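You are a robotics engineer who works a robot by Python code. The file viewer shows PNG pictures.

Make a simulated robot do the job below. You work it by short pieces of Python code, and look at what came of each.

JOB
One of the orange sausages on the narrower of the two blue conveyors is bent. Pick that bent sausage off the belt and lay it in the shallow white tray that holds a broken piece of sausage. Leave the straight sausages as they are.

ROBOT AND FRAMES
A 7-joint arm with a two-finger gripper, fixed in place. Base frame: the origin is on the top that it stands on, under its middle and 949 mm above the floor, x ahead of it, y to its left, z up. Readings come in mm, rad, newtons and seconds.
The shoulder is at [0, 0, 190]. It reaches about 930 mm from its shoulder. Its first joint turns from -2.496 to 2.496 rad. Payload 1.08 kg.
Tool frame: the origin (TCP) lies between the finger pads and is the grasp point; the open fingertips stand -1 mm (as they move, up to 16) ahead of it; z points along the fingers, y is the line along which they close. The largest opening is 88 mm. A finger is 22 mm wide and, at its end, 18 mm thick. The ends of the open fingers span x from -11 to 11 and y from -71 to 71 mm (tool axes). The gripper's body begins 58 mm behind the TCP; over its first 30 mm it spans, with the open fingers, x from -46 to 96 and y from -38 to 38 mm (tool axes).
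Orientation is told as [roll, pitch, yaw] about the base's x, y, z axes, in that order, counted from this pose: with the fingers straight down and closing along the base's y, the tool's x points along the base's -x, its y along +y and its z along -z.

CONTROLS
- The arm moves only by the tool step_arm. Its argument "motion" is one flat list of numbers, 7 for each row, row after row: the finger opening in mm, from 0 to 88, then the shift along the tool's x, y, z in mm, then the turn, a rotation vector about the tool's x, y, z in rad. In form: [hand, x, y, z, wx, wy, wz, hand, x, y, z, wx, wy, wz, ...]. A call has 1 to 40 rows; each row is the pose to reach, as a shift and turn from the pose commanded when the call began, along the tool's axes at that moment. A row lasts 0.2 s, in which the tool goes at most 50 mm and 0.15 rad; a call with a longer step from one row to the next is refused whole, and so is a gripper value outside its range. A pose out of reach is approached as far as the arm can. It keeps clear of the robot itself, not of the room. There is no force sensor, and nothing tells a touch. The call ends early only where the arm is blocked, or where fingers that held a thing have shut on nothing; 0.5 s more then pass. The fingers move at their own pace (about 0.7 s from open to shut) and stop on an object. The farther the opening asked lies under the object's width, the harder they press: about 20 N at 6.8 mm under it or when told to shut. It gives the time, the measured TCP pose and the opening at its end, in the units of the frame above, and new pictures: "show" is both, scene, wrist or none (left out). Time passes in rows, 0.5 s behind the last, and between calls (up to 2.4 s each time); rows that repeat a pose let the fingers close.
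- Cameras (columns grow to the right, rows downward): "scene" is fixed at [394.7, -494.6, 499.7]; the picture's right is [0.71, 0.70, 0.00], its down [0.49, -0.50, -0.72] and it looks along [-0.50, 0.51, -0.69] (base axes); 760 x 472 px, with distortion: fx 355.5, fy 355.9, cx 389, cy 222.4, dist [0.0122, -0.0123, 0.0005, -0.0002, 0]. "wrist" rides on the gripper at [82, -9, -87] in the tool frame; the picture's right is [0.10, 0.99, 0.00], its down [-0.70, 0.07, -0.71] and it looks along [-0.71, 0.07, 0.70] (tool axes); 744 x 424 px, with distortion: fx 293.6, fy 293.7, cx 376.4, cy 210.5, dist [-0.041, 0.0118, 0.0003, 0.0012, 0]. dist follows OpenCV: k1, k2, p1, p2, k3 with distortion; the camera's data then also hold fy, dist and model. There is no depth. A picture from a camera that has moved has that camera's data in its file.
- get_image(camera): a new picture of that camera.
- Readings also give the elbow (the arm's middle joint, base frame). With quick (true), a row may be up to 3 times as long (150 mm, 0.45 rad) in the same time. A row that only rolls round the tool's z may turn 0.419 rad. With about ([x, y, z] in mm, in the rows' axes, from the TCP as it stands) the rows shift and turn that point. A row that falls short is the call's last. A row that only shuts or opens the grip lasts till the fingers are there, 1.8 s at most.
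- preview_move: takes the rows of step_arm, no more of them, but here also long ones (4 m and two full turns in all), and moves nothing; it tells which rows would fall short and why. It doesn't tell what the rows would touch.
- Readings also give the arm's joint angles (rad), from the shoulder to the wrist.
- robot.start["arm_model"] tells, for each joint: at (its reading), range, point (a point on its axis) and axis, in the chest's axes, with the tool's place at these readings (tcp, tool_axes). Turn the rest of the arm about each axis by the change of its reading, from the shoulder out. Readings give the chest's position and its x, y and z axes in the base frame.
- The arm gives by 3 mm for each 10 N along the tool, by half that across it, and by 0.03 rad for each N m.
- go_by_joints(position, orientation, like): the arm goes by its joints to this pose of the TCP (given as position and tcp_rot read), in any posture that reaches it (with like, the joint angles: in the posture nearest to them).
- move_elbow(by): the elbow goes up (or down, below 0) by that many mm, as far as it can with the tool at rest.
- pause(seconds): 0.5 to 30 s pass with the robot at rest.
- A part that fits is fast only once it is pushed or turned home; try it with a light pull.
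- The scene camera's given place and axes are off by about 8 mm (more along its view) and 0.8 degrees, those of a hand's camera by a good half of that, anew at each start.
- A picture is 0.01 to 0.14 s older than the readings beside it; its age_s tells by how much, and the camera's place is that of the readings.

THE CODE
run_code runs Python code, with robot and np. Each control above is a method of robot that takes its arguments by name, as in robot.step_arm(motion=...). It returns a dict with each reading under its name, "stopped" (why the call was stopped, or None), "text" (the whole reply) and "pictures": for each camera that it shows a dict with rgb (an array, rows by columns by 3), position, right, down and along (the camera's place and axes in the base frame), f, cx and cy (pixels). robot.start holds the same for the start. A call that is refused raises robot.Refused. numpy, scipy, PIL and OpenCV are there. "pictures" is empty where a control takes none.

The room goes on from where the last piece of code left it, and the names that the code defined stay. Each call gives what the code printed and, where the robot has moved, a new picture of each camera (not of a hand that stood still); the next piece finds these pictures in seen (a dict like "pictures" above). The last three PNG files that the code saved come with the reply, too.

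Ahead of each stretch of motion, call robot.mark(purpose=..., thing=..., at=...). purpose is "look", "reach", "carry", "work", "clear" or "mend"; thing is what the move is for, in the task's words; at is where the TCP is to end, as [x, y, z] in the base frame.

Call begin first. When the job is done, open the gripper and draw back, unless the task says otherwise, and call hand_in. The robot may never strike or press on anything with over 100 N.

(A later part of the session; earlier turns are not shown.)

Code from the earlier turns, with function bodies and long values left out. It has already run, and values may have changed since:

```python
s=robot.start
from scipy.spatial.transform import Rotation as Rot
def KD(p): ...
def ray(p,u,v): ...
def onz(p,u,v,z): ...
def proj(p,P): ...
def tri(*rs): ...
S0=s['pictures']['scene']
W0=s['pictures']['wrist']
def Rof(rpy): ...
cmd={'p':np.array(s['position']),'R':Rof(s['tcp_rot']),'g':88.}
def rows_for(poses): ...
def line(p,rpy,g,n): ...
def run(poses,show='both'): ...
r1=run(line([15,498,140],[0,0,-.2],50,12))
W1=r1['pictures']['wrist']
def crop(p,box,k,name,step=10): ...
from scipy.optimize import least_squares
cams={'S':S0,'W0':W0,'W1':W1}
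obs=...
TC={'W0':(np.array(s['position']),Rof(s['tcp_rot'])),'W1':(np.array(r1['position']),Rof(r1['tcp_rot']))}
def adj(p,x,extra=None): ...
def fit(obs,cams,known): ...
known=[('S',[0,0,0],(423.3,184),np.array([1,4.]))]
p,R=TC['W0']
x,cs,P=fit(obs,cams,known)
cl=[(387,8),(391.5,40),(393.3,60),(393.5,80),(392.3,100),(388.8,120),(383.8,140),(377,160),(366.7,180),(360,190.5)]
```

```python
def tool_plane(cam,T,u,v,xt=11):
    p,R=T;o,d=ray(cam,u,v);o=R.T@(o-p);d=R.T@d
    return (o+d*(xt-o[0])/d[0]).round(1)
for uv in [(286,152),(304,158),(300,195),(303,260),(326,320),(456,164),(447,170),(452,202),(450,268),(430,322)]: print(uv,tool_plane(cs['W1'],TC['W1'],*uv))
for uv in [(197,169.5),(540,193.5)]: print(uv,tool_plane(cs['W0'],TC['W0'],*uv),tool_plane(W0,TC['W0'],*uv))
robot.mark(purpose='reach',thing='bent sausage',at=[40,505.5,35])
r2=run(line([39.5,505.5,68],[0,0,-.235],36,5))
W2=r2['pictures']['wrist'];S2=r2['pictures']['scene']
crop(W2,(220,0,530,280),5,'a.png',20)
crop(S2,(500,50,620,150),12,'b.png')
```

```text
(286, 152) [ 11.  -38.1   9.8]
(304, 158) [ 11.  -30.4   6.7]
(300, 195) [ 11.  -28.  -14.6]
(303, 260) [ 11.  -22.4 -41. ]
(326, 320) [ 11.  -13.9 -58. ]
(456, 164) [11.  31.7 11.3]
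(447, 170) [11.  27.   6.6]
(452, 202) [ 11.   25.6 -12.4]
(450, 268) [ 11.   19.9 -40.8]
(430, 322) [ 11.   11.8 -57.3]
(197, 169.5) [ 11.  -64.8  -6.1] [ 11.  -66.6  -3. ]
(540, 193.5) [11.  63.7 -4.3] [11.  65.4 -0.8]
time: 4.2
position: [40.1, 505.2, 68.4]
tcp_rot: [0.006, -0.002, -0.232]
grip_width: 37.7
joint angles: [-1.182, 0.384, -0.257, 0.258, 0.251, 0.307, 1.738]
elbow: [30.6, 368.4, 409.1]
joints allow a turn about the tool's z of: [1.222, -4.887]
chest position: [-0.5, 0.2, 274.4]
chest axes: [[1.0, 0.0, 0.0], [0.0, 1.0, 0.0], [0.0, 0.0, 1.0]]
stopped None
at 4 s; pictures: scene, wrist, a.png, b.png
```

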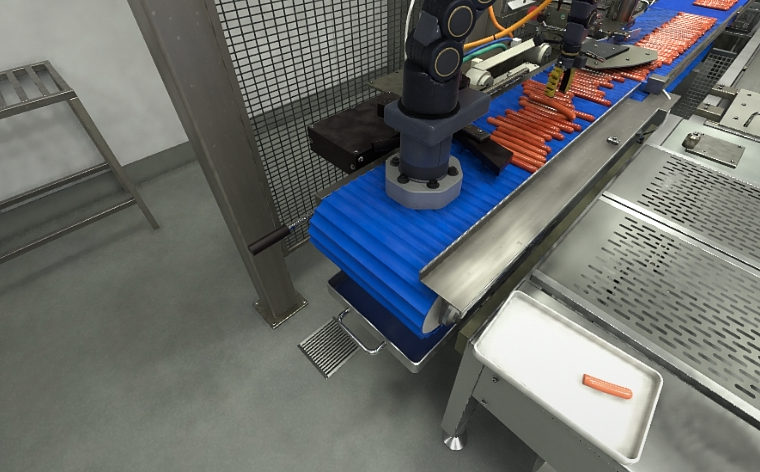

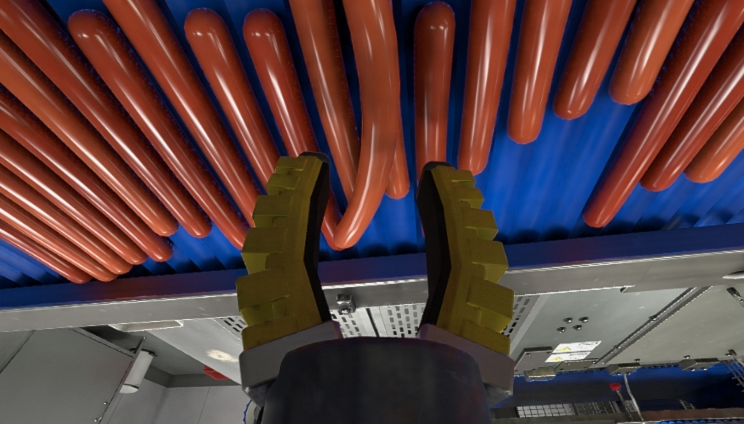

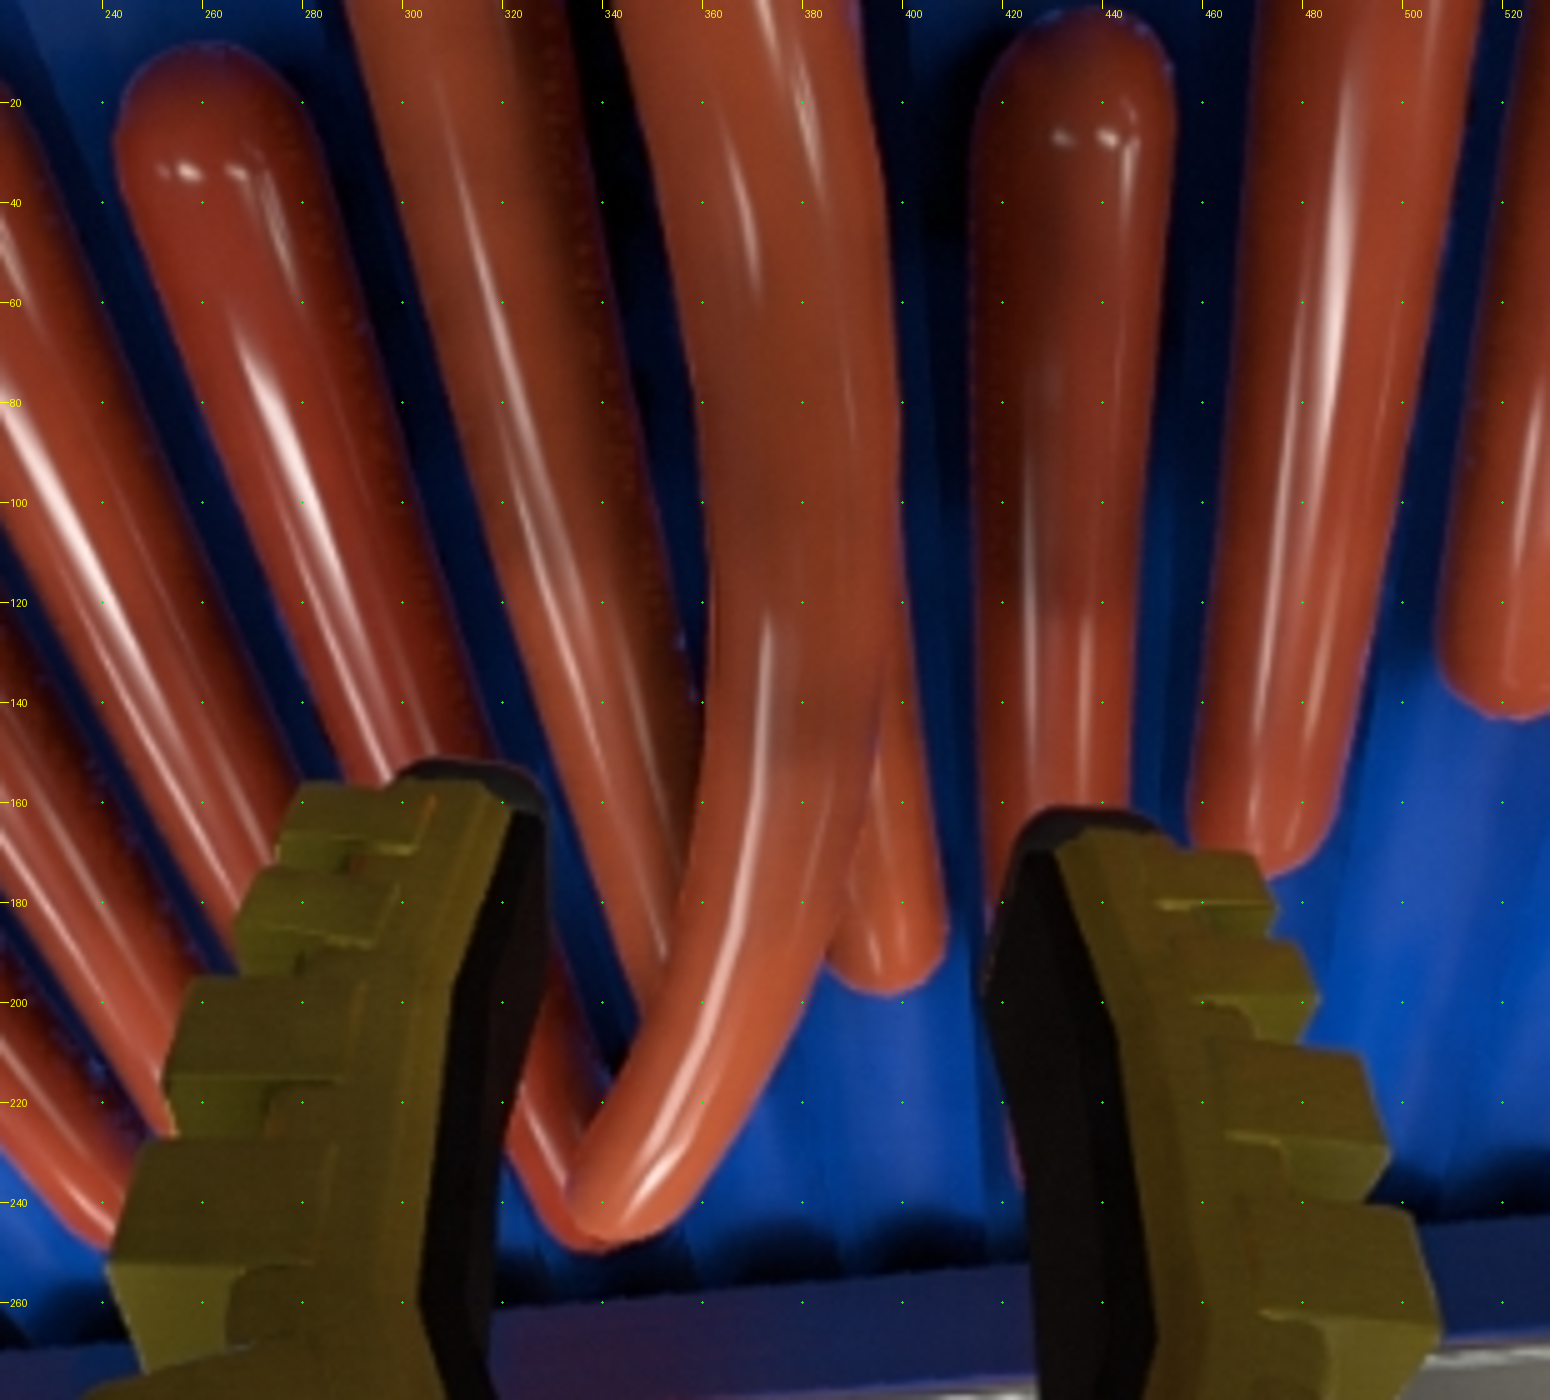

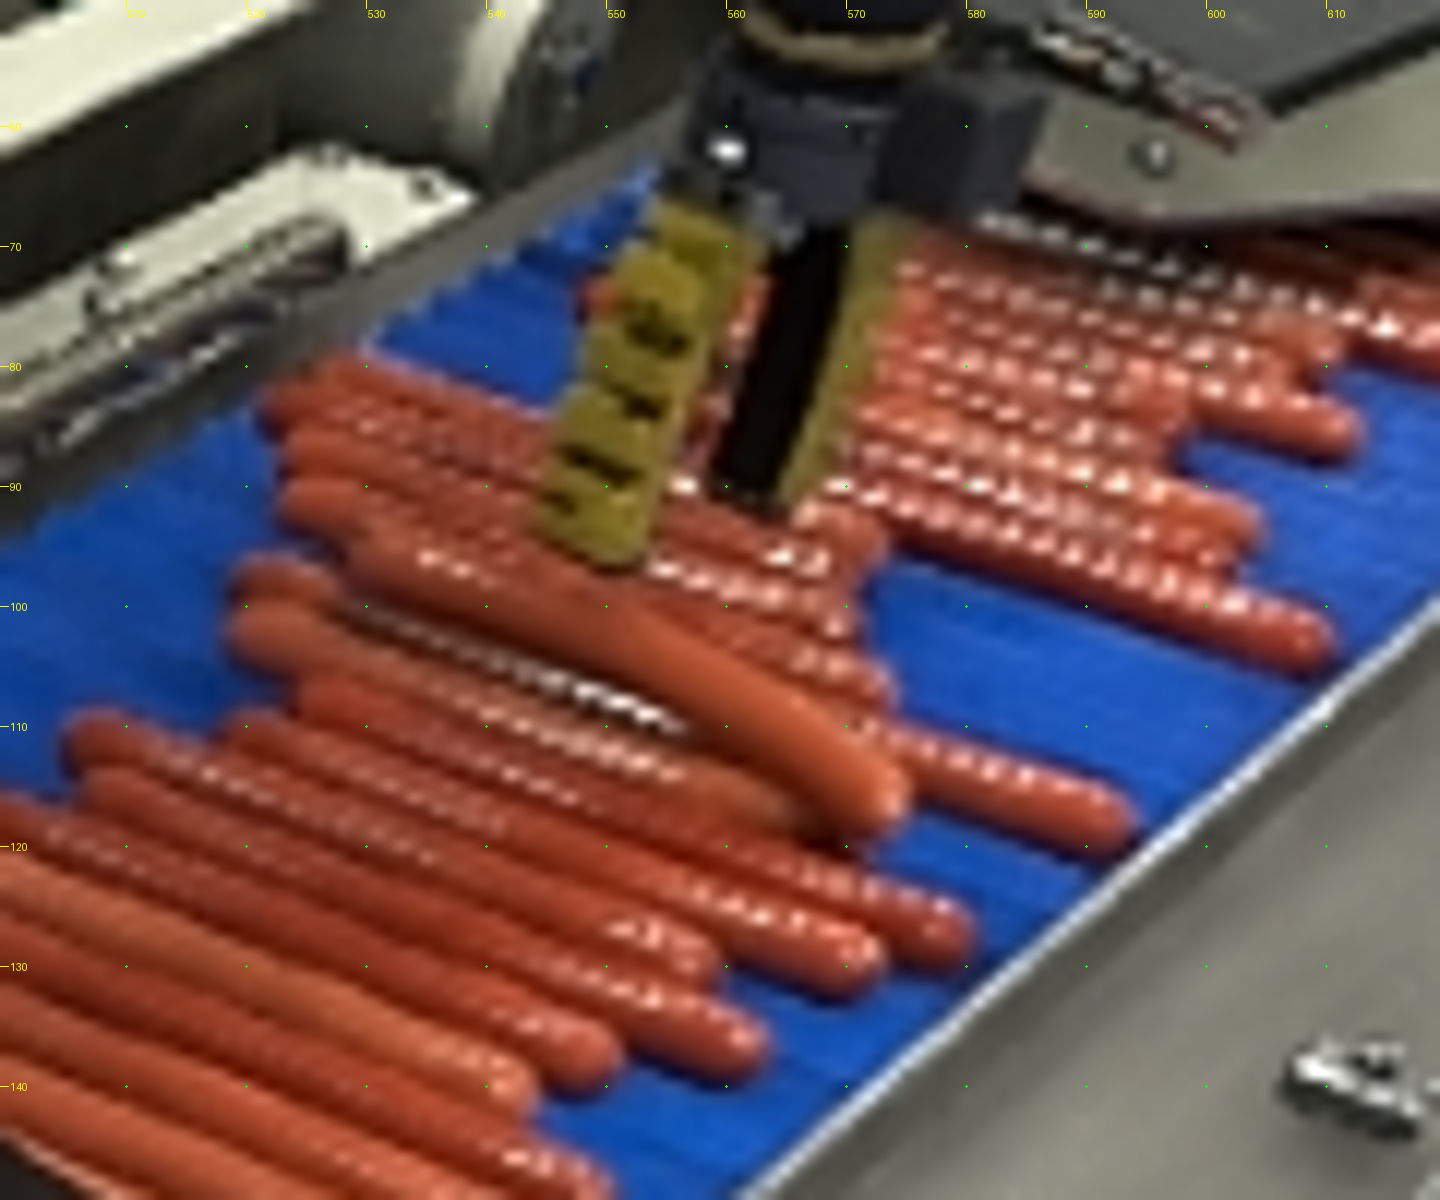

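```python
cams['W2']=W2;TC['W2']=(np.array(r2['position']),Rof(r2['tcp_rot']))
obs['Bl']['W2']=(263.5,30);obs['Er']['W2']=(472,161);obs['bentR']['W2']=(346,235.5)
obs['Al']={'W1':(431.5,37.5),'W2':(434.5,23.5)}
obs['Ur']={'W1':(399.8,154.5),'W2':(395.8,185.5)}
obs['Ir']={'W1':(491.5,113),'W2':(523.5,127)}
obs['bolt']['W2']=(344.5,307.5)
x,cs,P=fit(obs,cams,known)
for uv in [(310,151),(327,158),(318,195),(433,161),(423,167),(436,205)]: print(uv,tool_plane(cs['W2'],TC['W2'],*uv),tool_plane(W2,TC['W2'],*uv))
for uv in [(329,192),(416.5,198)]: print('far',uv,tool_plane(cs['W2'],TC['W2'],*uv,xt=-11),tool_plane(W2,TC['W2'],*uv,xt=-11))
p,R=TC['W2']
for cam in (cs['W2'],W2):
    print(np.array([R.T@(onz(cam,u,v,26)-p) for u,v in [(374.5,40),(379,80),(380,100),(380,120),(378.3,140),(375.5,160),(371.5,180),(366,200)]]).round(1))
for zt in (10,13,16): print(zt,proj(cs['S'],[p+R@np.array(v) for v in [(-11,-22,zt),(11,-22,zt),(-11,20,zt),(11,20,zt),(-11,-37,zt-2)]]).round(1).tolist())
```

```text
10.277364391756098 [[-0.358  2.52  12.671 -0.003 -0.015  0.001]
 [ 0.044  1.466  0.324 -0.005 -0.     0.001]
 [ 0.123  0.015 -0.012 -0.    -0.    -0.   ]
 [ 0.017  0.262 -0.049  0.     0.     0.001]
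 [-0.086 -0.252  0.099 -0.    -0.    -0.001]]
Ar [138.6 536.7   8.3] [3.2 2.8 3.8] [0.1, 0.1]
Br [135.7 462.    8.3] [3.1 2.9 3.6] [0.0, 0.0]
Cr [126.8 436.5   8. ] [3.1 2.9 3.6] [0.1, 0.1]
Bl [-13.4 461.9  10.5] [2.6 2.9 3.8] [0.2, 0.7, 0.3]
Cl [-17.5 436.4   9.5] [2.7 3.  3.8] [0.1, 0.0]
Dr [137.1 659.7   8.1] [3.4 3.3 4.1] [0.2, 0.1]
Er [ 72.5 559.6   9.6] [3.1 2.8 3.9] [0.1, 0.8, 0.5]
Fr [129.5 308.9   9. ] [3.1 3.2 3.4] [0.5, 0.2]
Gr [130.  284.8   9.1] [3.1 3.3 3.4] [0.6, 0.2]
Hr [ 99.3 334.3   8.9] [3.  3.2 3.4] [0.2, 0.1]
bentR [109.4 474.6  27.9] [3.3 2.8 3.7] [0.9, 0.5, 0.7]
bentL [-28.5 508.3  28.4] [2.6 2.8 4.2] [0.2, 0.0]
bolt [228.3 447.9  21.7] [3.  2.8 3.4] [0.1, 0.1, 1.0, 0.5]
blk [107.1 172.8  52.8] [3.  3.9 3.3] [1.0, 0.2]
pieceR [ 501.8  -58.8 -123.9] [4.8 3.7 4.4] [0.2, 0.3, 0.1]
pieceL [ 441.2  -85.6 -122.5] [4.5 3.7 4.4] [0.2, 0.3]
trayA [ 542.2 -157.2 -111.4] [5.2 4.  4.8] [0.6, 0.5, 0.4]
trayB [ 529.3    3.7 -112.8] [4.9 3.8 4.5] [0.3, 0.4]
knob [358.8 889.5 -95.1] [ 4.5 10.8  7.6] [0.1, 0.1]
sc1 [ 405.7  892.2 -141.3] [ 4.9 10.5  7.9] [0.1, 0.1]
sc2 [ 480.8  890.8 -141.6] [5.3 9.9 7.6] [0.1, 0.1]
sc3 [ 480.2 1006.7 -142.8] [ 5.6 12.6  8.5] [0.0, 0.0]
slot1 [ 355.5  464.4 -124.6] [3.9 4.1 5. ] [0.1, 0.1]
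slot9 [ 353.9  751.4 -125.8] [4.3 7.7 6.8] [0.3, 0.2]
b1 [ 719.7  896.8 -152.8] [8.9 6.2 6.8] [0.0, 0.0]
b2 [ 726.5  939.1 -155. ] [9.2 6.7 7. ] [0.1, 0.1]
b3 [ 774.4  939.3 -153.4] [10.   7.   7.3] [0.2, 0.2]
h1 [ 541.4 1106.  -153. ] [7.6 7.5 7. ] [0.2, 0.2]
h2 [ 747.2 1114.7 -154.1] [10.3  8.9  7.8] [0.3, 0.3]
hand [ 586.6 1175.  -140.3] [8.3 8.4 7.3] [0.1, 0.1]
lab [ 897.8 1050.5 -155.6] [12.4  8.8  8.1] [0.1, 0.1]
Al [  0.3 540.  -12.7] [ 8.6  5.5 32. ] [0.2, 0.1]
Ur [ 85.8 512.    9.6] [5.3 2.8 6.8] [0.5, 0.3]
Ir [ 54.3 587.9   6.5] [4.9 4.2 7.7] [0.4, 0.3]
(310, 151) [ 11.  -28.8  13. ] [ 11.  -29.2  16.8]
(327, 158) [ 11.  -21.4   9.1] [ 11.  -21.6  12.8]
(318, 195) [ 11.  -21.9 -12.9] [ 11.  -22.1  -9.8]
(433, 161) [11.  22.4 13.1] [11.  23.3 17.1]
(423, 167) [11.  17.6  8.3] [11.  18.4 12.1]
(436, 205) [ 11.   19.8 -13.6] [ 11.   20.6 -10.5]
far (329, 192) [-11.  -21.4  13.2] [-11.  -21.5  16.5]
far (416.5, 198) [-11.   19.7  13.5] [-11.   20.5  17. ]
[[ 46.6  -5.9  42.3]
 [ 30.9  -2.4  42.3]
 [ 21.8  -1.   42.4]
 [ 11.8   0.1  42.4]
 [  0.6   0.4  42.4]
 [-11.9   0.2  42.4]
 [-26.   -0.7  42.4]
 [-42.1  -2.7  42.5]]
[[ 48.9  -5.9  42.3]
 [ 33.3  -2.4  42.3]
 [ 24.4  -1.   42.3]
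 [ 14.5   0.1  42.4]
 [  3.4   0.5  42.4]
 [ -8.9   0.3  42.4]
 [-22.8  -0.6  42.4]
 [-38.6  -2.6  42.5]]
10 [[554.7, 96.4], [548.2, 93.4], [565.1, 92.6], [558.6, 89.7], [551.1, 97.0]]
13 [[554.4, 97.4], [547.9, 94.5], [564.8, 93.6], [558.2, 90.8], [550.8, 98.1]]
16 [[554.0, 98.5], [547.5, 95.5], [564.4, 94.7], [557.9, 91.8], [550.5, 99.2]]
at 4 s; pictures: none, as the robot has not moved
```

```python
robot.mark(purpose='reach',thing='bent sausage',at=[40,506.5,33.5])
ps=line([40,506.5,33.5],[0,0,-.235],36,4)
ps+=[ps[-1]]+[(ps[-1][0],ps[-1][1],12.5)]
r3=run(ps)
W3=r3['pictures']['wrist'];S3=r3['pictures']['scene']
crop(W3,(220,0,530,300),4,'a.png',20)
crop(S3,(500,50,620,150),10,'b.png')
```

```text
time: 6.0
position: [40.8, 505.8, 34.4]
tcp_rot: [0.002, -0.002, -0.234]
grip_width: 15.2
joint angles: [-1.164, 0.415, -0.264, 0.248, 0.208, 0.291, 1.768]
elbow: [35.7, 374.5, 379.2]
joints allow a turn about the tool's z of: [1.222, -5.061]
chest position: [-0.5, 0.2, 274.4]
chest axes: [[1.0, 0.0, 0.0], [0.0, 1.0, 0.0], [0.0, 0.0, 1.0]]
stopped None
at 6 s; pictures: scene, wrist, a.png, b.png
```

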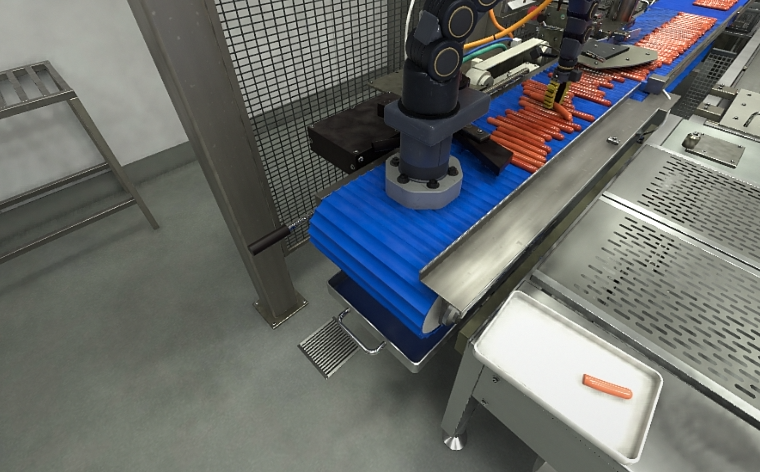

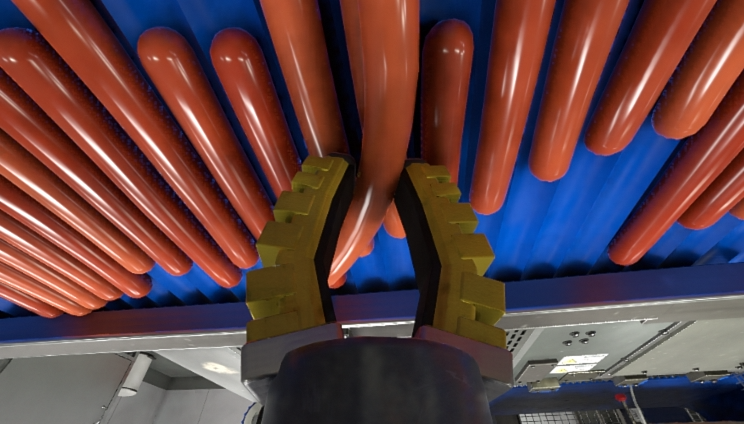

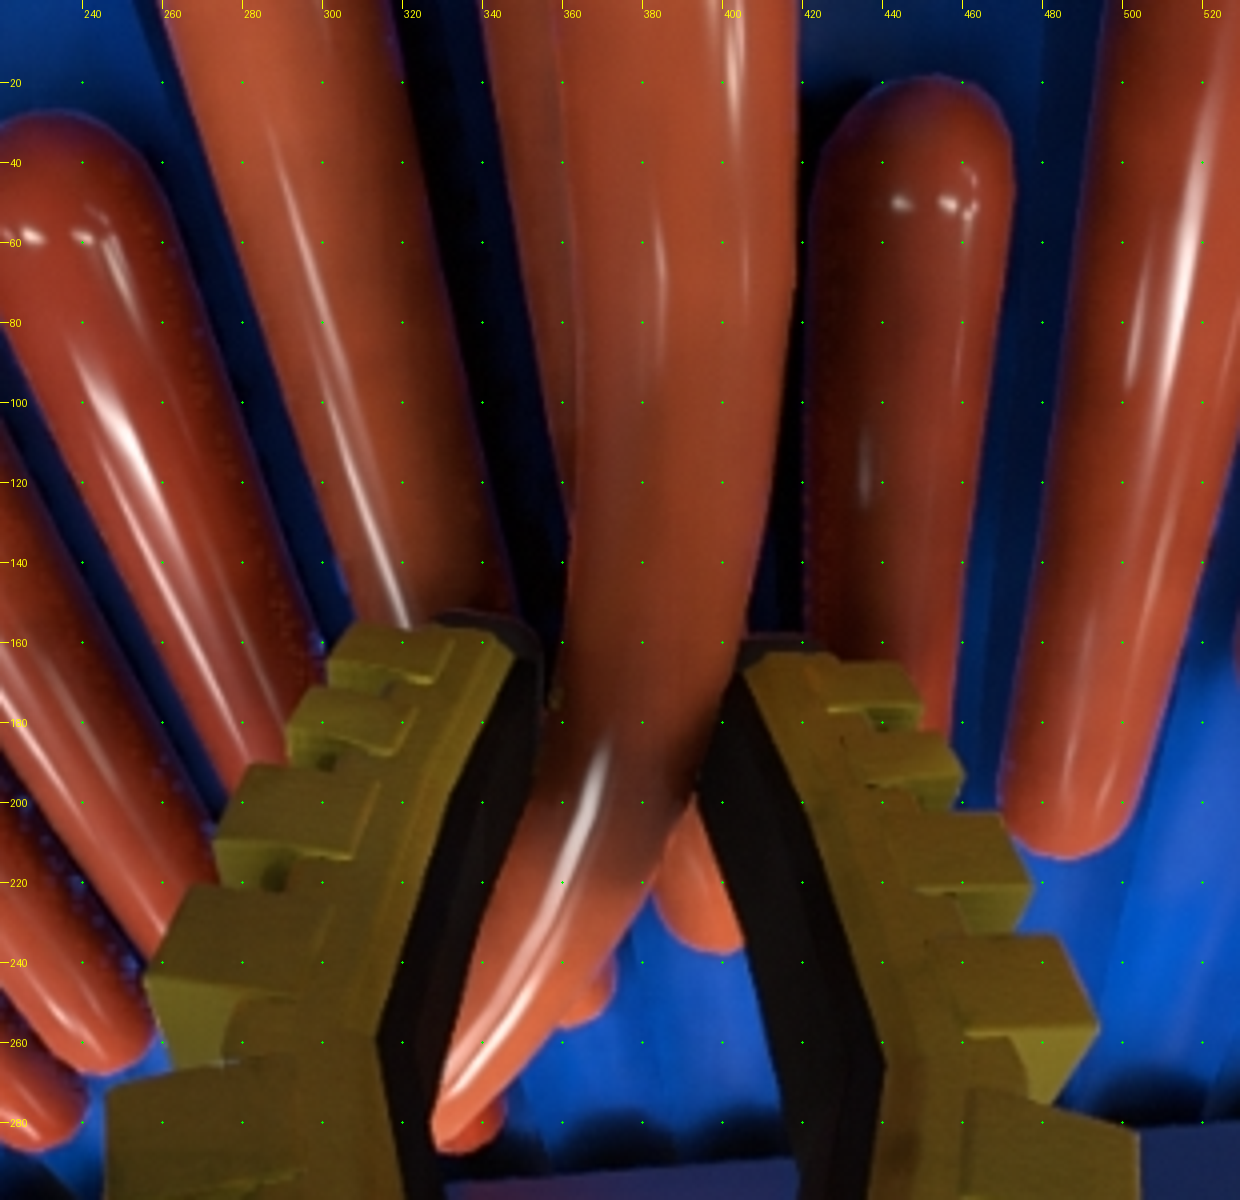

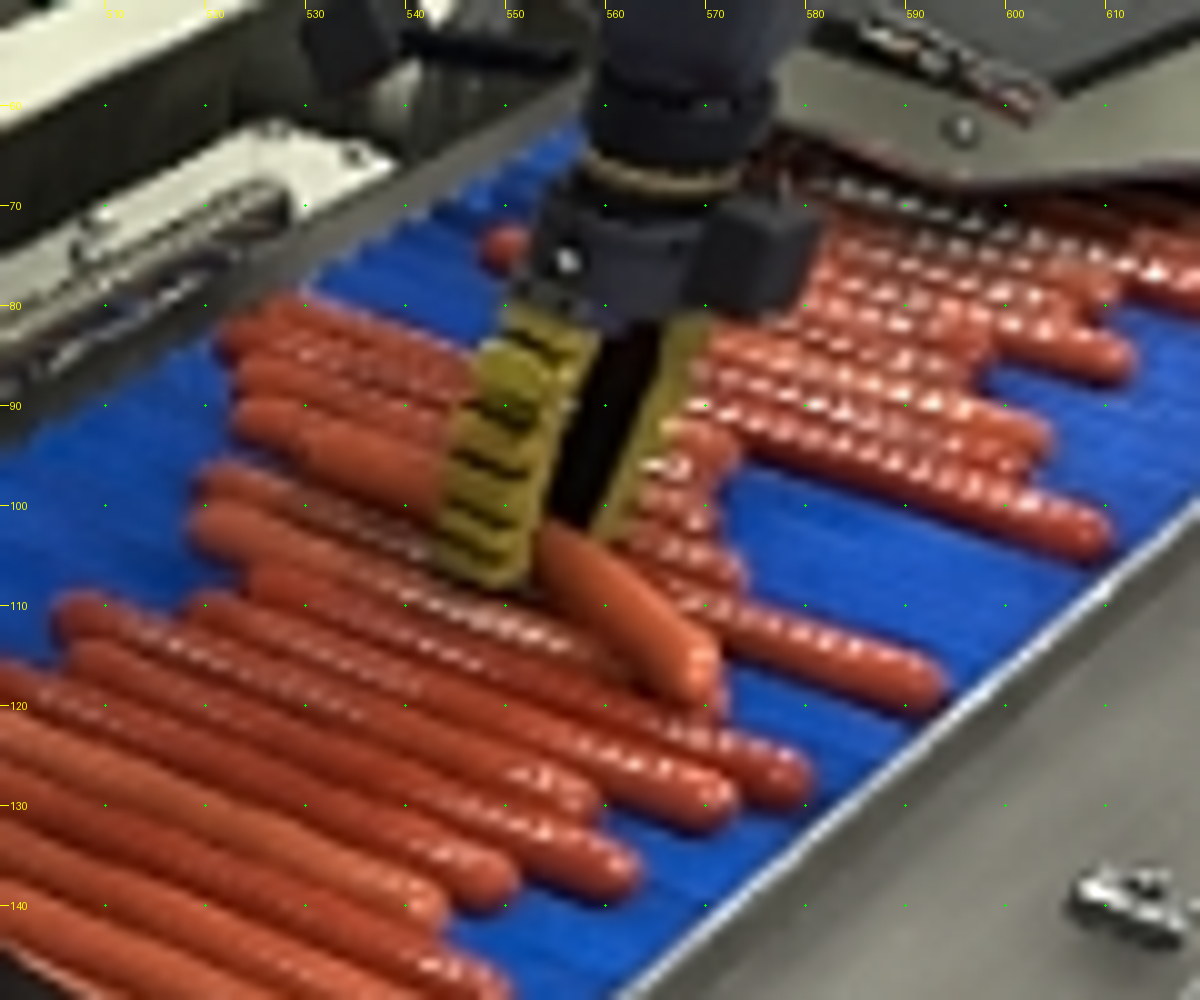

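```python
Sc=cs['S']
o,d1=ray(cs['W0'],100,29.7);_,d2=ray(cs['W0'],700,91)
n=np.cross(d1,d2)
for uv in [(460.5,312),(572,197.5),(657,108)]:
    so,sd=ray(Sc,*uv);print('plate edge',(so+sd*(n@(o-so))/(n@sd)).round(0))
print('rim',[onz(Sc,u,v,-112).round(0) for u,v in [(515.5,291),(474.5,348),(635.5,462),(661,375.5)]])
print('lid edge',[onz(Sc,u,v,-124).round(0) for u,v in [(533,274),(690,375)]])
p,R=TC['W1']
for uv in [(529.5,7.5),(535,14),(536,1),(541,8)]:
    so,sd=ray(Sc,*uv);so=R.T@(so-p);sd=R.T@sd
    print('cam box',[(so+sd*(yy-so[1])/sd[1]).round(0) for yy in (-30,-9)])
W3c=adj(W3,x[6:12]);p,R=np.array(r3['position']),Rof(r3['tcp_rot'])
held=np.array([R.T@(onz(W3c,u,v,28)-p) for u,v in [(388.5,0),(390.5,60),(387.5,120),(383,160),(372,200),(356,240),(338,277)]])
print(held.round(1))
print([ (R.T@(onz(Sc,u,v,28)-p)).round(0) for u,v in [(532.5,94.5),(568.3,117)]])
```

```text
plate edge [ 254. -208.   12.]
plate edge [253. 177.   7.]
plate edge [249. 727.   7.]
rim [array([ 268.,  -18., -112.]), array([ 280., -176., -112.]), array([ 543., -156., -112.]), array([ 529.,    3., -112.])]
lid edge [array([ 269.,   57., -124.]), array([ 567.,   48., -124.])]
cam box [array([ 101.,  -30., -109.]), array([ 117.,   -9., -103.])]
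cam box [array([ 80., -30., -98.]), array([ 95.,  -9., -92.])]
cam box [array([  86.,  -30., -126.]), array([ 101.,   -9., -120.])]
cam box [array([  67.,  -30., -114.]), array([  82.,   -9., -108.])]
[[ 66.6  -4.5   6.3]
 [ 51.4  -1.9   6.3]
 [ 31.6  -0.2   6.3]
 [ 14.5   0.2   6.4]
 [ -7.4  -2.1   6.4]
 [-36.2  -7.6   6.5]
 [-72.5 -16.5   6.5]]
[array([72., -6.,  6.]), array([-74., -31.,   6.])]
at 6 s; pictures: none, as the robot has not moved
```

```python
robot.mark(purpose='carry',thing='bent sausage',at=[388,-77,-115])
r4=run(line([46,503,105],[0,0,-.25],12.5,5))
W4=r4['pictures']['wrist'];S4=r4['pictures']['scene']
crop(S4,(480,40,640,180),8,'b.png')
```

```text
time: 7.5
position: [46.0, 503.1, 106.5]
tcp_rot: [0.0, 0.003, -0.249]
grip_width: 15.2
joint angles: [-1.178, 0.353, -0.248, 0.264, 0.286, 0.333, 1.71]
elbow: [32.0, 361.3, 438.0]
joints allow a turn about the tool's z of: [1.222, -4.712]
chest position: [-0.5, 0.2, 274.4]
chest axes: [[1.0, 0.0, 0.0], [0.0, 1.0, 0.0], [0.0, 0.0, 1.0]]
stopped None
at 7 s; pictures: scene, wrist, b.png
```

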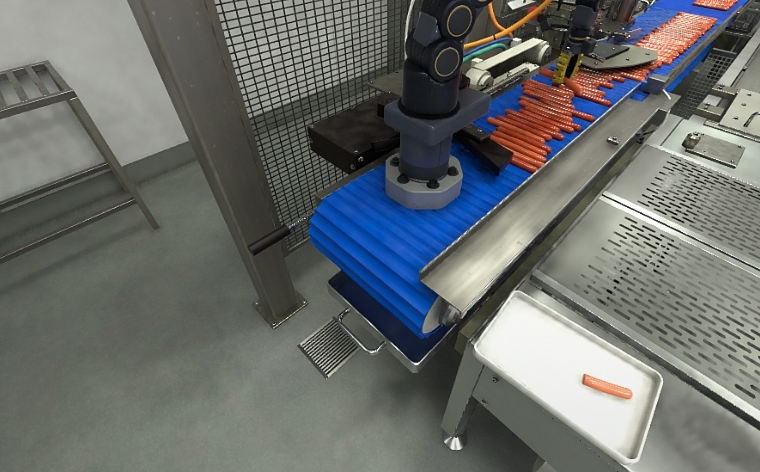

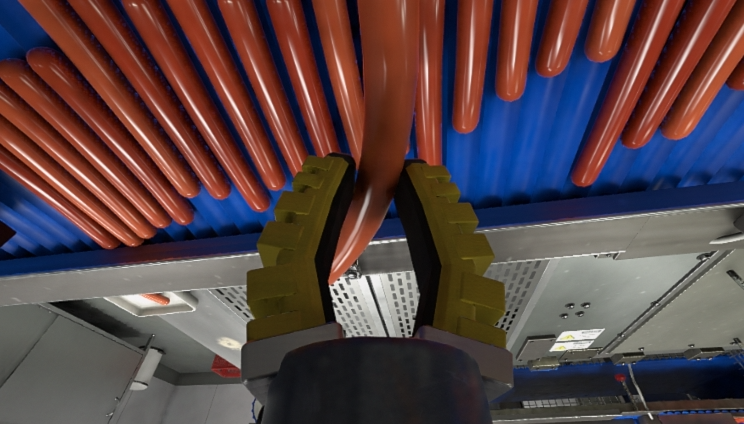

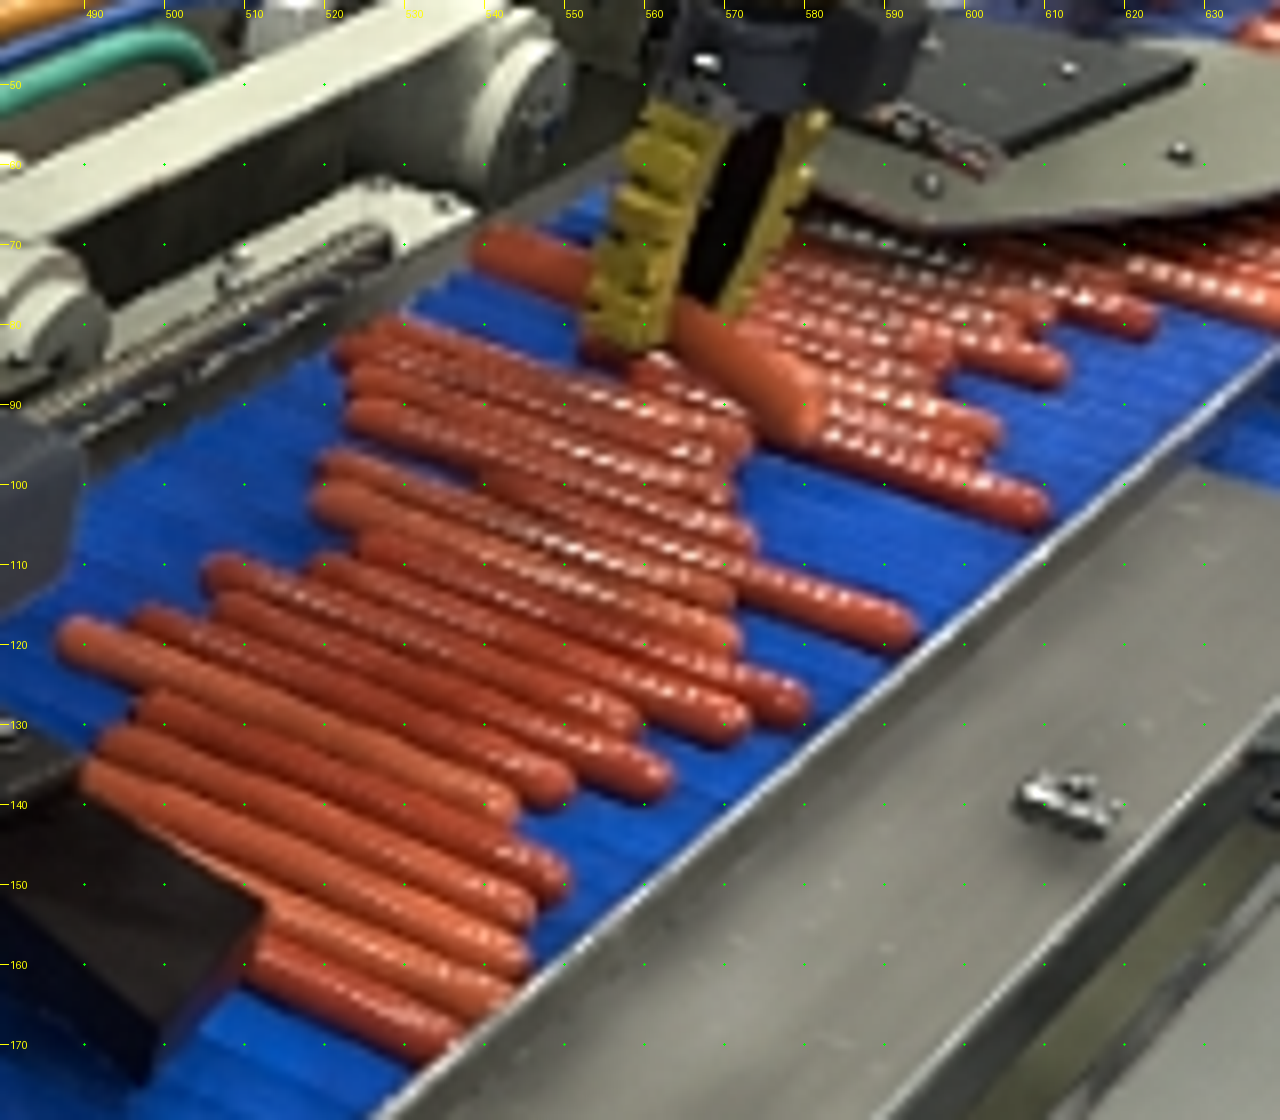

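```python
from scipy.interpolate import CubicSpline
def curve(pts,rpy,g,n):
    pts=np.array([cmd['p']]+pts,float);d=np.r_[0,np.cumsum(np.linalg.norm(np.diff(pts,axis=0),axis=1))]
    sp=CubicSpline(d/d[-1],pts,bc_type='natural')
    rv=Rot.from_matrix(cmd['R'].T@Rof(rpy)).as_rotvec()
    t=(np.arange(n)+.5)/n;v=np.minimum(1,np.minimum(t/.2,(1-t)/.3));a=np.cumsum(v)/v.sum()
    return [(sp(k),cmd['R']@Rot.from_rotvec(k*rv).as_matrix(),g) for k in a]
ps=curve([[190,420,125],[320,240,115],[380,30,65],[390,-60,-10],[390,-76,-75]],[0,0,-.57],12.5,26)
print(max(np.linalg.norm(np.diff([q[0] for q in ps],axis=0),axis=1)))
pv=robot.preview_move(motion=rows_for(ps))['text'];print(pv)
if 'every row is in reach' in pv:
    r5=run(ps)
    W5=r5['pictures']['wrist'];S5=r5['pictures']['scene']
    crop(S5,(420,200,700,472),4,'b.png',20)
    crop(W5,(130,0,630,340),3,'a.png',20)
```

```text
42.61273987786877
every row is in reach
time: 13.1
position: [391.9, -74.4, -76.5]
tcp_rot: [0.0, 0.003, -0.57]
grip_width: 15.2
joint angles: [0.028, 0.442, 0.169, 0.398, -0.358, 0.077, 0.562]
elbow: [353.3, -74.1, 314.9]
joints allow a turn about the tool's z of: [2.793, -3.491]
chest position: [-0.5, 0.2, 274.4]
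chest axes: [[1.0, 0.0, 0.0], [0.0, 1.0, 0.0], [0.0, 0.0, 1.0]]
stopped None
at 13 s; pictures: scene, wrist, b.png, a.png
```

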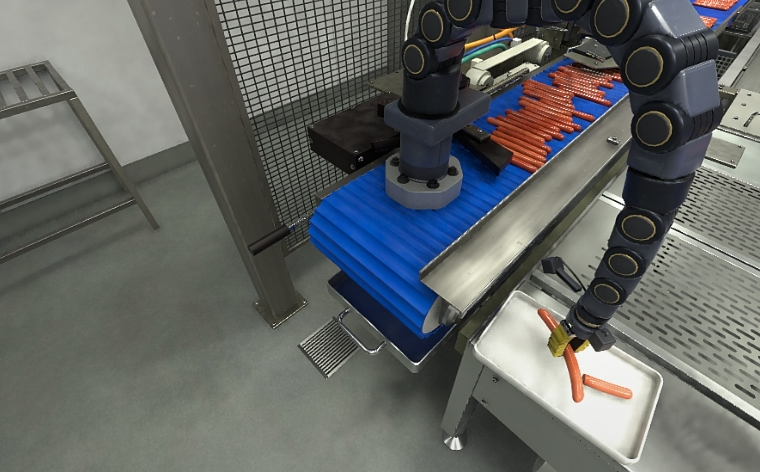

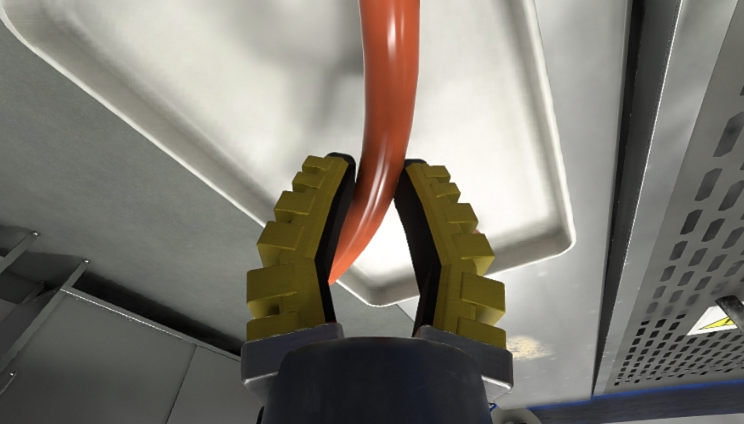

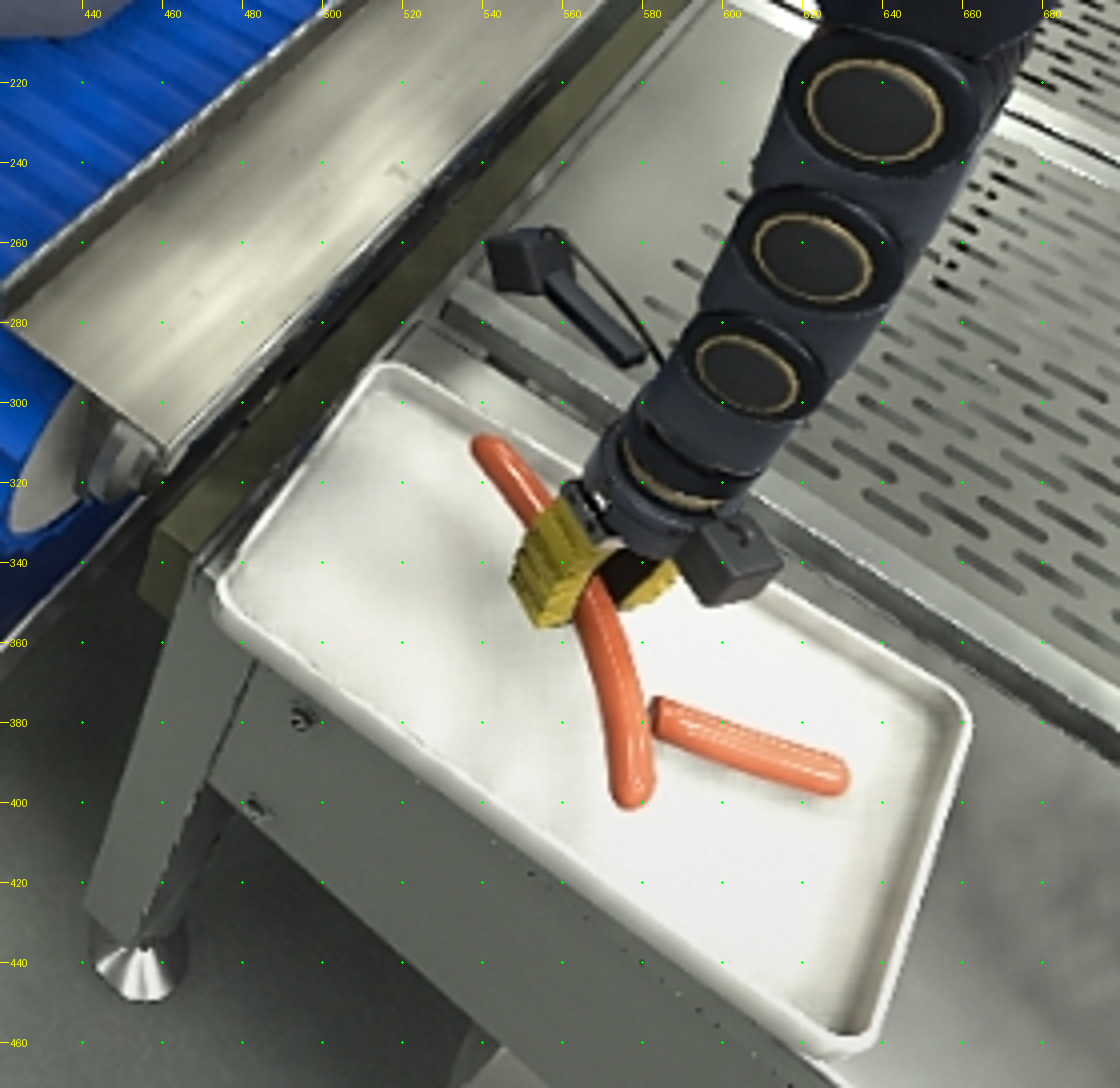

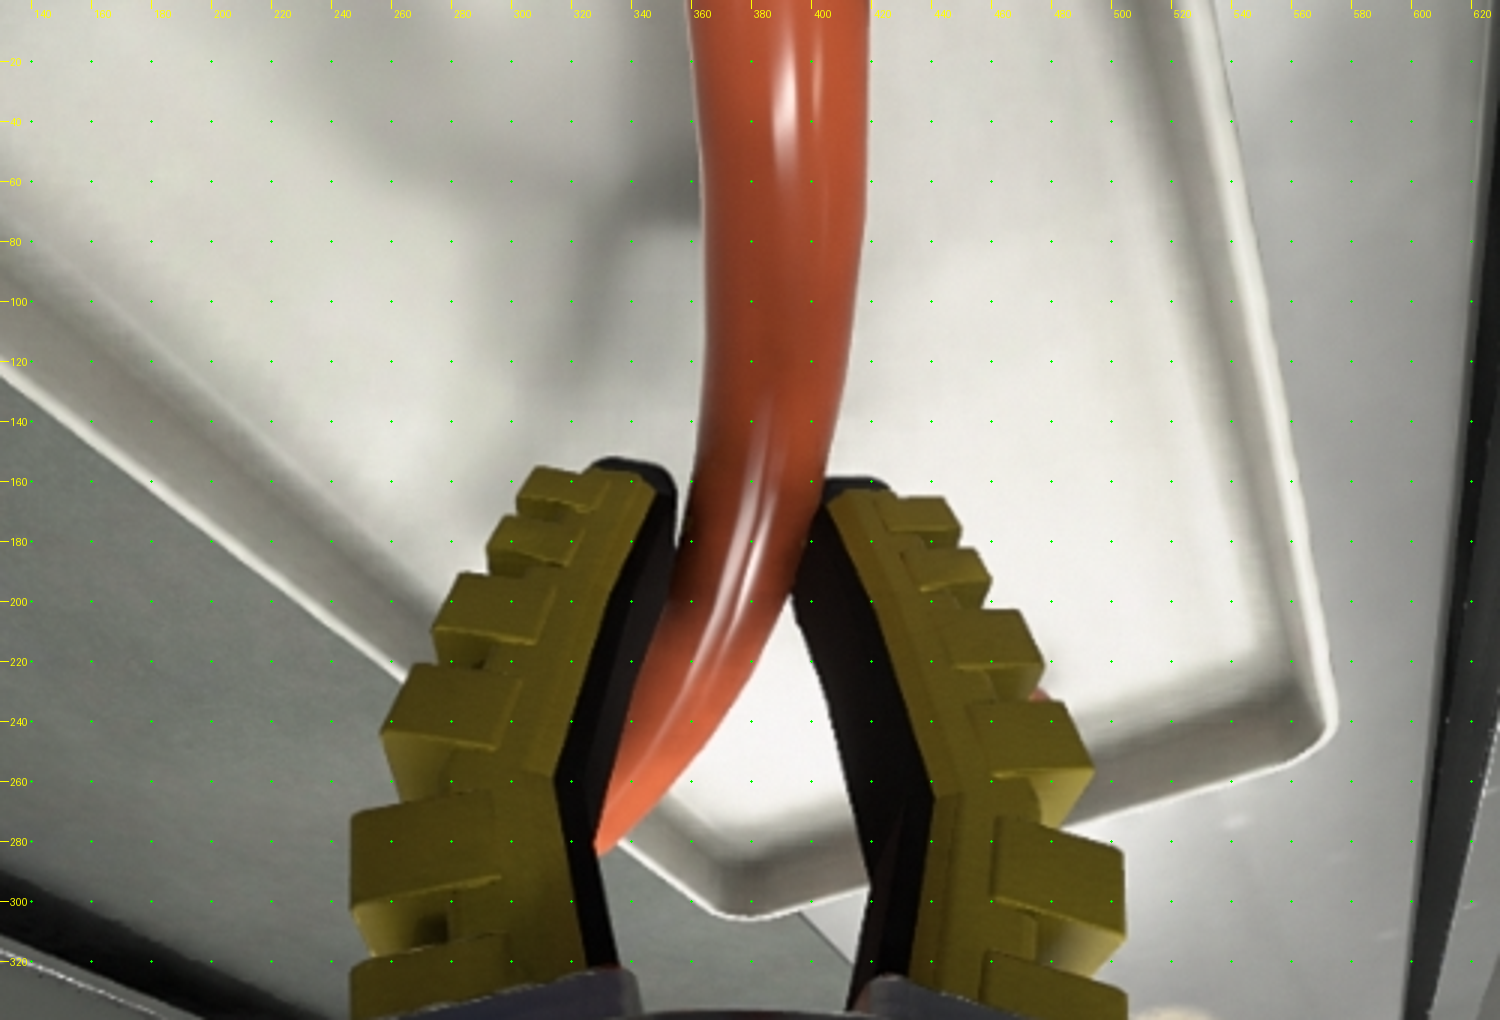

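```python
cams['W5']=W5;TC['W5']=(np.array(r5['position']),Rof(r5['tcp_rot']))
obs['trayA']['W5']=(378,305);obs['trayB']['W5']=(571,246.5)
x,cs,P=fit(obs,cams,known)
Sc=cs['S'];p,R=TC['W5']
def tray_(r,uv):
    p,R=np.array(r['position']),Rof(r['tcp_rot']);o,d=ray(Sc,*uv);return R.T@(o-p),R.T@d
eL=tri(tray_(r4,(541.3,70.7)),tray_(r5,(541.7,312.3)));eR=tri(tray_(r4,(578.5,91.5)),tray_(r5,(577.3,396.3)))
print('ends',eL,eR,p+R@eL[0],p+R@eR[0])
print([onz(Sc,u,v,p[2]-6.5).round(0) for u,v in [(541.7,312.3),(577.3,396.3)]])
zr=(P['trayA'][2]+P['trayB'][2])/2
print('rim',[onz(Sc,u,v,zr).round(0) for u,v in [(515.5,291),(474.5,348),(560,412)]],[onz(cs['W5'],u,v,zr).round(0) for u,v in [(130,123),(263,224),(530,0),(550,110)]])
print(proj(Sc,[p+R@np.array(v) for v in [(-11,-28,10),(-11,28,10),(11,-28,10)]]))
```

```text
13.769026563325447 [[ 0.074  1.669 18.834 -0.004 -0.012 -0.004]
 [-2.154  1.678  0.921 -0.005  0.009  0.004]
 [ 0.037  0.187 -0.388  0.     0.001  0.   ]
 [-0.023  0.04  -0.034  0.    -0.     0.001]
 [-0.083  0.021  0.321  0.    -0.001 -0.001]
 [-0.014 -0.406  0.105 -0.    -0.    -0.001]]
Ar [137.9 536.8   9.7] [3.3 3.  3.9] [0.1, 0.1]
Br [135.1 462.5   9.4] [3.1 3.  3.7] [0.0, 0.0]
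Cr [126.2 437.2   9. ] [3.1 3.  3.7] [0.1, 0.1]
Bl [-12.9 461.7  11.1] [2.7 2.9 3.9] [0.2, 0.9, 0.4]
Cl [-17.  436.4  10. ] [2.7 3.  4. ] [0.1, 0.0]
Dr [136.3 659.4   9.9] [3.5 3.4 4.2] [0.2, 0.1]
Er [ 72.2 559.3  10.8] [3.2 2.9 4. ] [0.2, 0.7, 0.5]
Fr [129.  310.8   9.2] [2.9 3.2 3.5] [0.4, 0.1]
Gr [129.6 287.    9.2] [2.9 3.2 3.5] [0.4, 0.2]
Hr [ 99.1 335.8   9.2] [2.9 3.2 3.6] [0.1, 0.0]
bentR [108.9 474.7  28.7] [3.3 2.9 3.8] [0.9, 0.4, 0.6]
bentL [-28.2 507.6  29.2] [2.7 2.9 4.3] [0.2, 0.0]
bolt [227.4 448.8  22.5] [2.9 2.9 3.5] [0.2, 0.0, 0.9, 0.7]
blk [107.  176.2  51.9] [2.8 3.7 3.4] [1.5, 0.2]
pieceR [ 501.   -52.6 -125.7] [3.9 3.3 3.8] [0.2, 0.4, 0.3]
pieceL [ 440.5  -79.6 -124. ] [3.6 3.3 3.9] [0.4, 0.4]
trayA [ 541.8 -150.1 -114.5] [4.1 3.4 3.7] [0.5, 0.7, 0.4, 0.2]
trayB [ 528.2   10.4 -114.5] [3.9 3.1 3.7] [0.3, 0.4, 0.1]
knob [357.  897.  -94.4] [ 4.5 10.1  7.8] [0.0, 0.0]
sc1 [ 404.1  900.1 -140.7] [4.8 9.7 8.1] [0.1, 0.1]
sc2 [ 479.2  898.1 -140.4] [5.2 9.2 7.7] [0.1, 0.1]
sc3 [ 478.7 1016.4 -141.9] [ 5.6 11.8  8.7] [0.1, 0.1]
slot1 [ 354.  467. -123.] [3.6 3.8 4.9] [0.3, 0.2]
slot9 [ 352.2  756.5 -124.9] [4.2 7.1 6.9] [0.4, 0.3]
b1 [ 712.1  897.5 -146. ] [8.3 6.4 6.6] [0.0, 0.0]
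b2 [ 718.6  939.4 -147.7] [8.6 6.8 6.8] [0.1, 0.1]
b3 [ 766.   939.8 -146.1] [9.4 7.2 7. ] [0.2, 0.2]
h1 [ 533.5 1103.2 -143.7] [7.1 7.7 6.4] [0.3, 0.3]
h2 [ 737.8 1113.2 -145.1] [9.7 8.9 7.3] [0.4, 0.3]
hand [ 577.9 1171.6 -130.5] [7.7 8.4 6.6] [0.0, 0.0]
lab [ 887.4 1050.3 -147.2] [11.7  8.9  7.8] [0.0, 0.0]
Al [  1.4 540.1 -15.2] [ 8.9  5.8 32.9] [0.3, 0.2]
Ur [ 85.7 511.9  10.3] [5.4 2.9 6.9] [0.5, 0.4]
Ir [ 54.6 587.7   7. ] [4.9 4.3 7.7] [0.3, 0.2]
ends (array([68.2, -7.6,  6.9]), [1.1, 1.1]) (array([-74.4, -31.1,   5.7]), [2.9, 2.9]) [330.364 -43.985 -83.195] [ 437.74  -140.722  -82.423]
[array([331., -44., -83.]), array([ 441., -140.,  -83.])]
rim [array([ 267.,  -12., -115.]), array([ 280., -170., -115.]), array([ 435., -163., -115.])] [array([ 326., -174., -115.]), array([ 410., -167., -115.]), array([ 361.,    1., -115.]), array([ 410.,    4., -115.])]
[[553.91  356.421]
 [584.194 349.51 ]
 [546.937 344.158]]
at 13 s; pictures: none, as the robot has not moved
```

```python
robot.mark(purpose='carry',thing='bent sausage',at=[386,-73,-117])
r6=run(line([386,-73,-116.5],[0,0,-.53],12.5,5))
W6=r6['pictures']['wrist'];S6=r6['pictures']['scene']
crop(S6,(450,250,690,472),5,'b.png',20)
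crop(W6,(130,0,630,340),3,'a.png',20)
```

```text
time: 14.4
position: [387.3, -71.5, -115.7]
tcp_rot: [0.002, 0.004, -0.528]
grip_width: 16.3
joint angles: [-0.063, 0.485, 0.229, 0.368, -0.237, 0.068, 0.368]
elbow: [355.4, -63.6, 276.6]
joints allow a turn about the tool's z of: [3.142, -3.316]
chest position: [-0.5, 0.2, 274.4]
chest axes: [[1.0, 0.0, 0.0001], [0.0, 1.0, 0.0], [-0.0001, 0.0, 1.0]]
stopped None
at 14 s; pictures: scene, wrist, b.png, a.png
```

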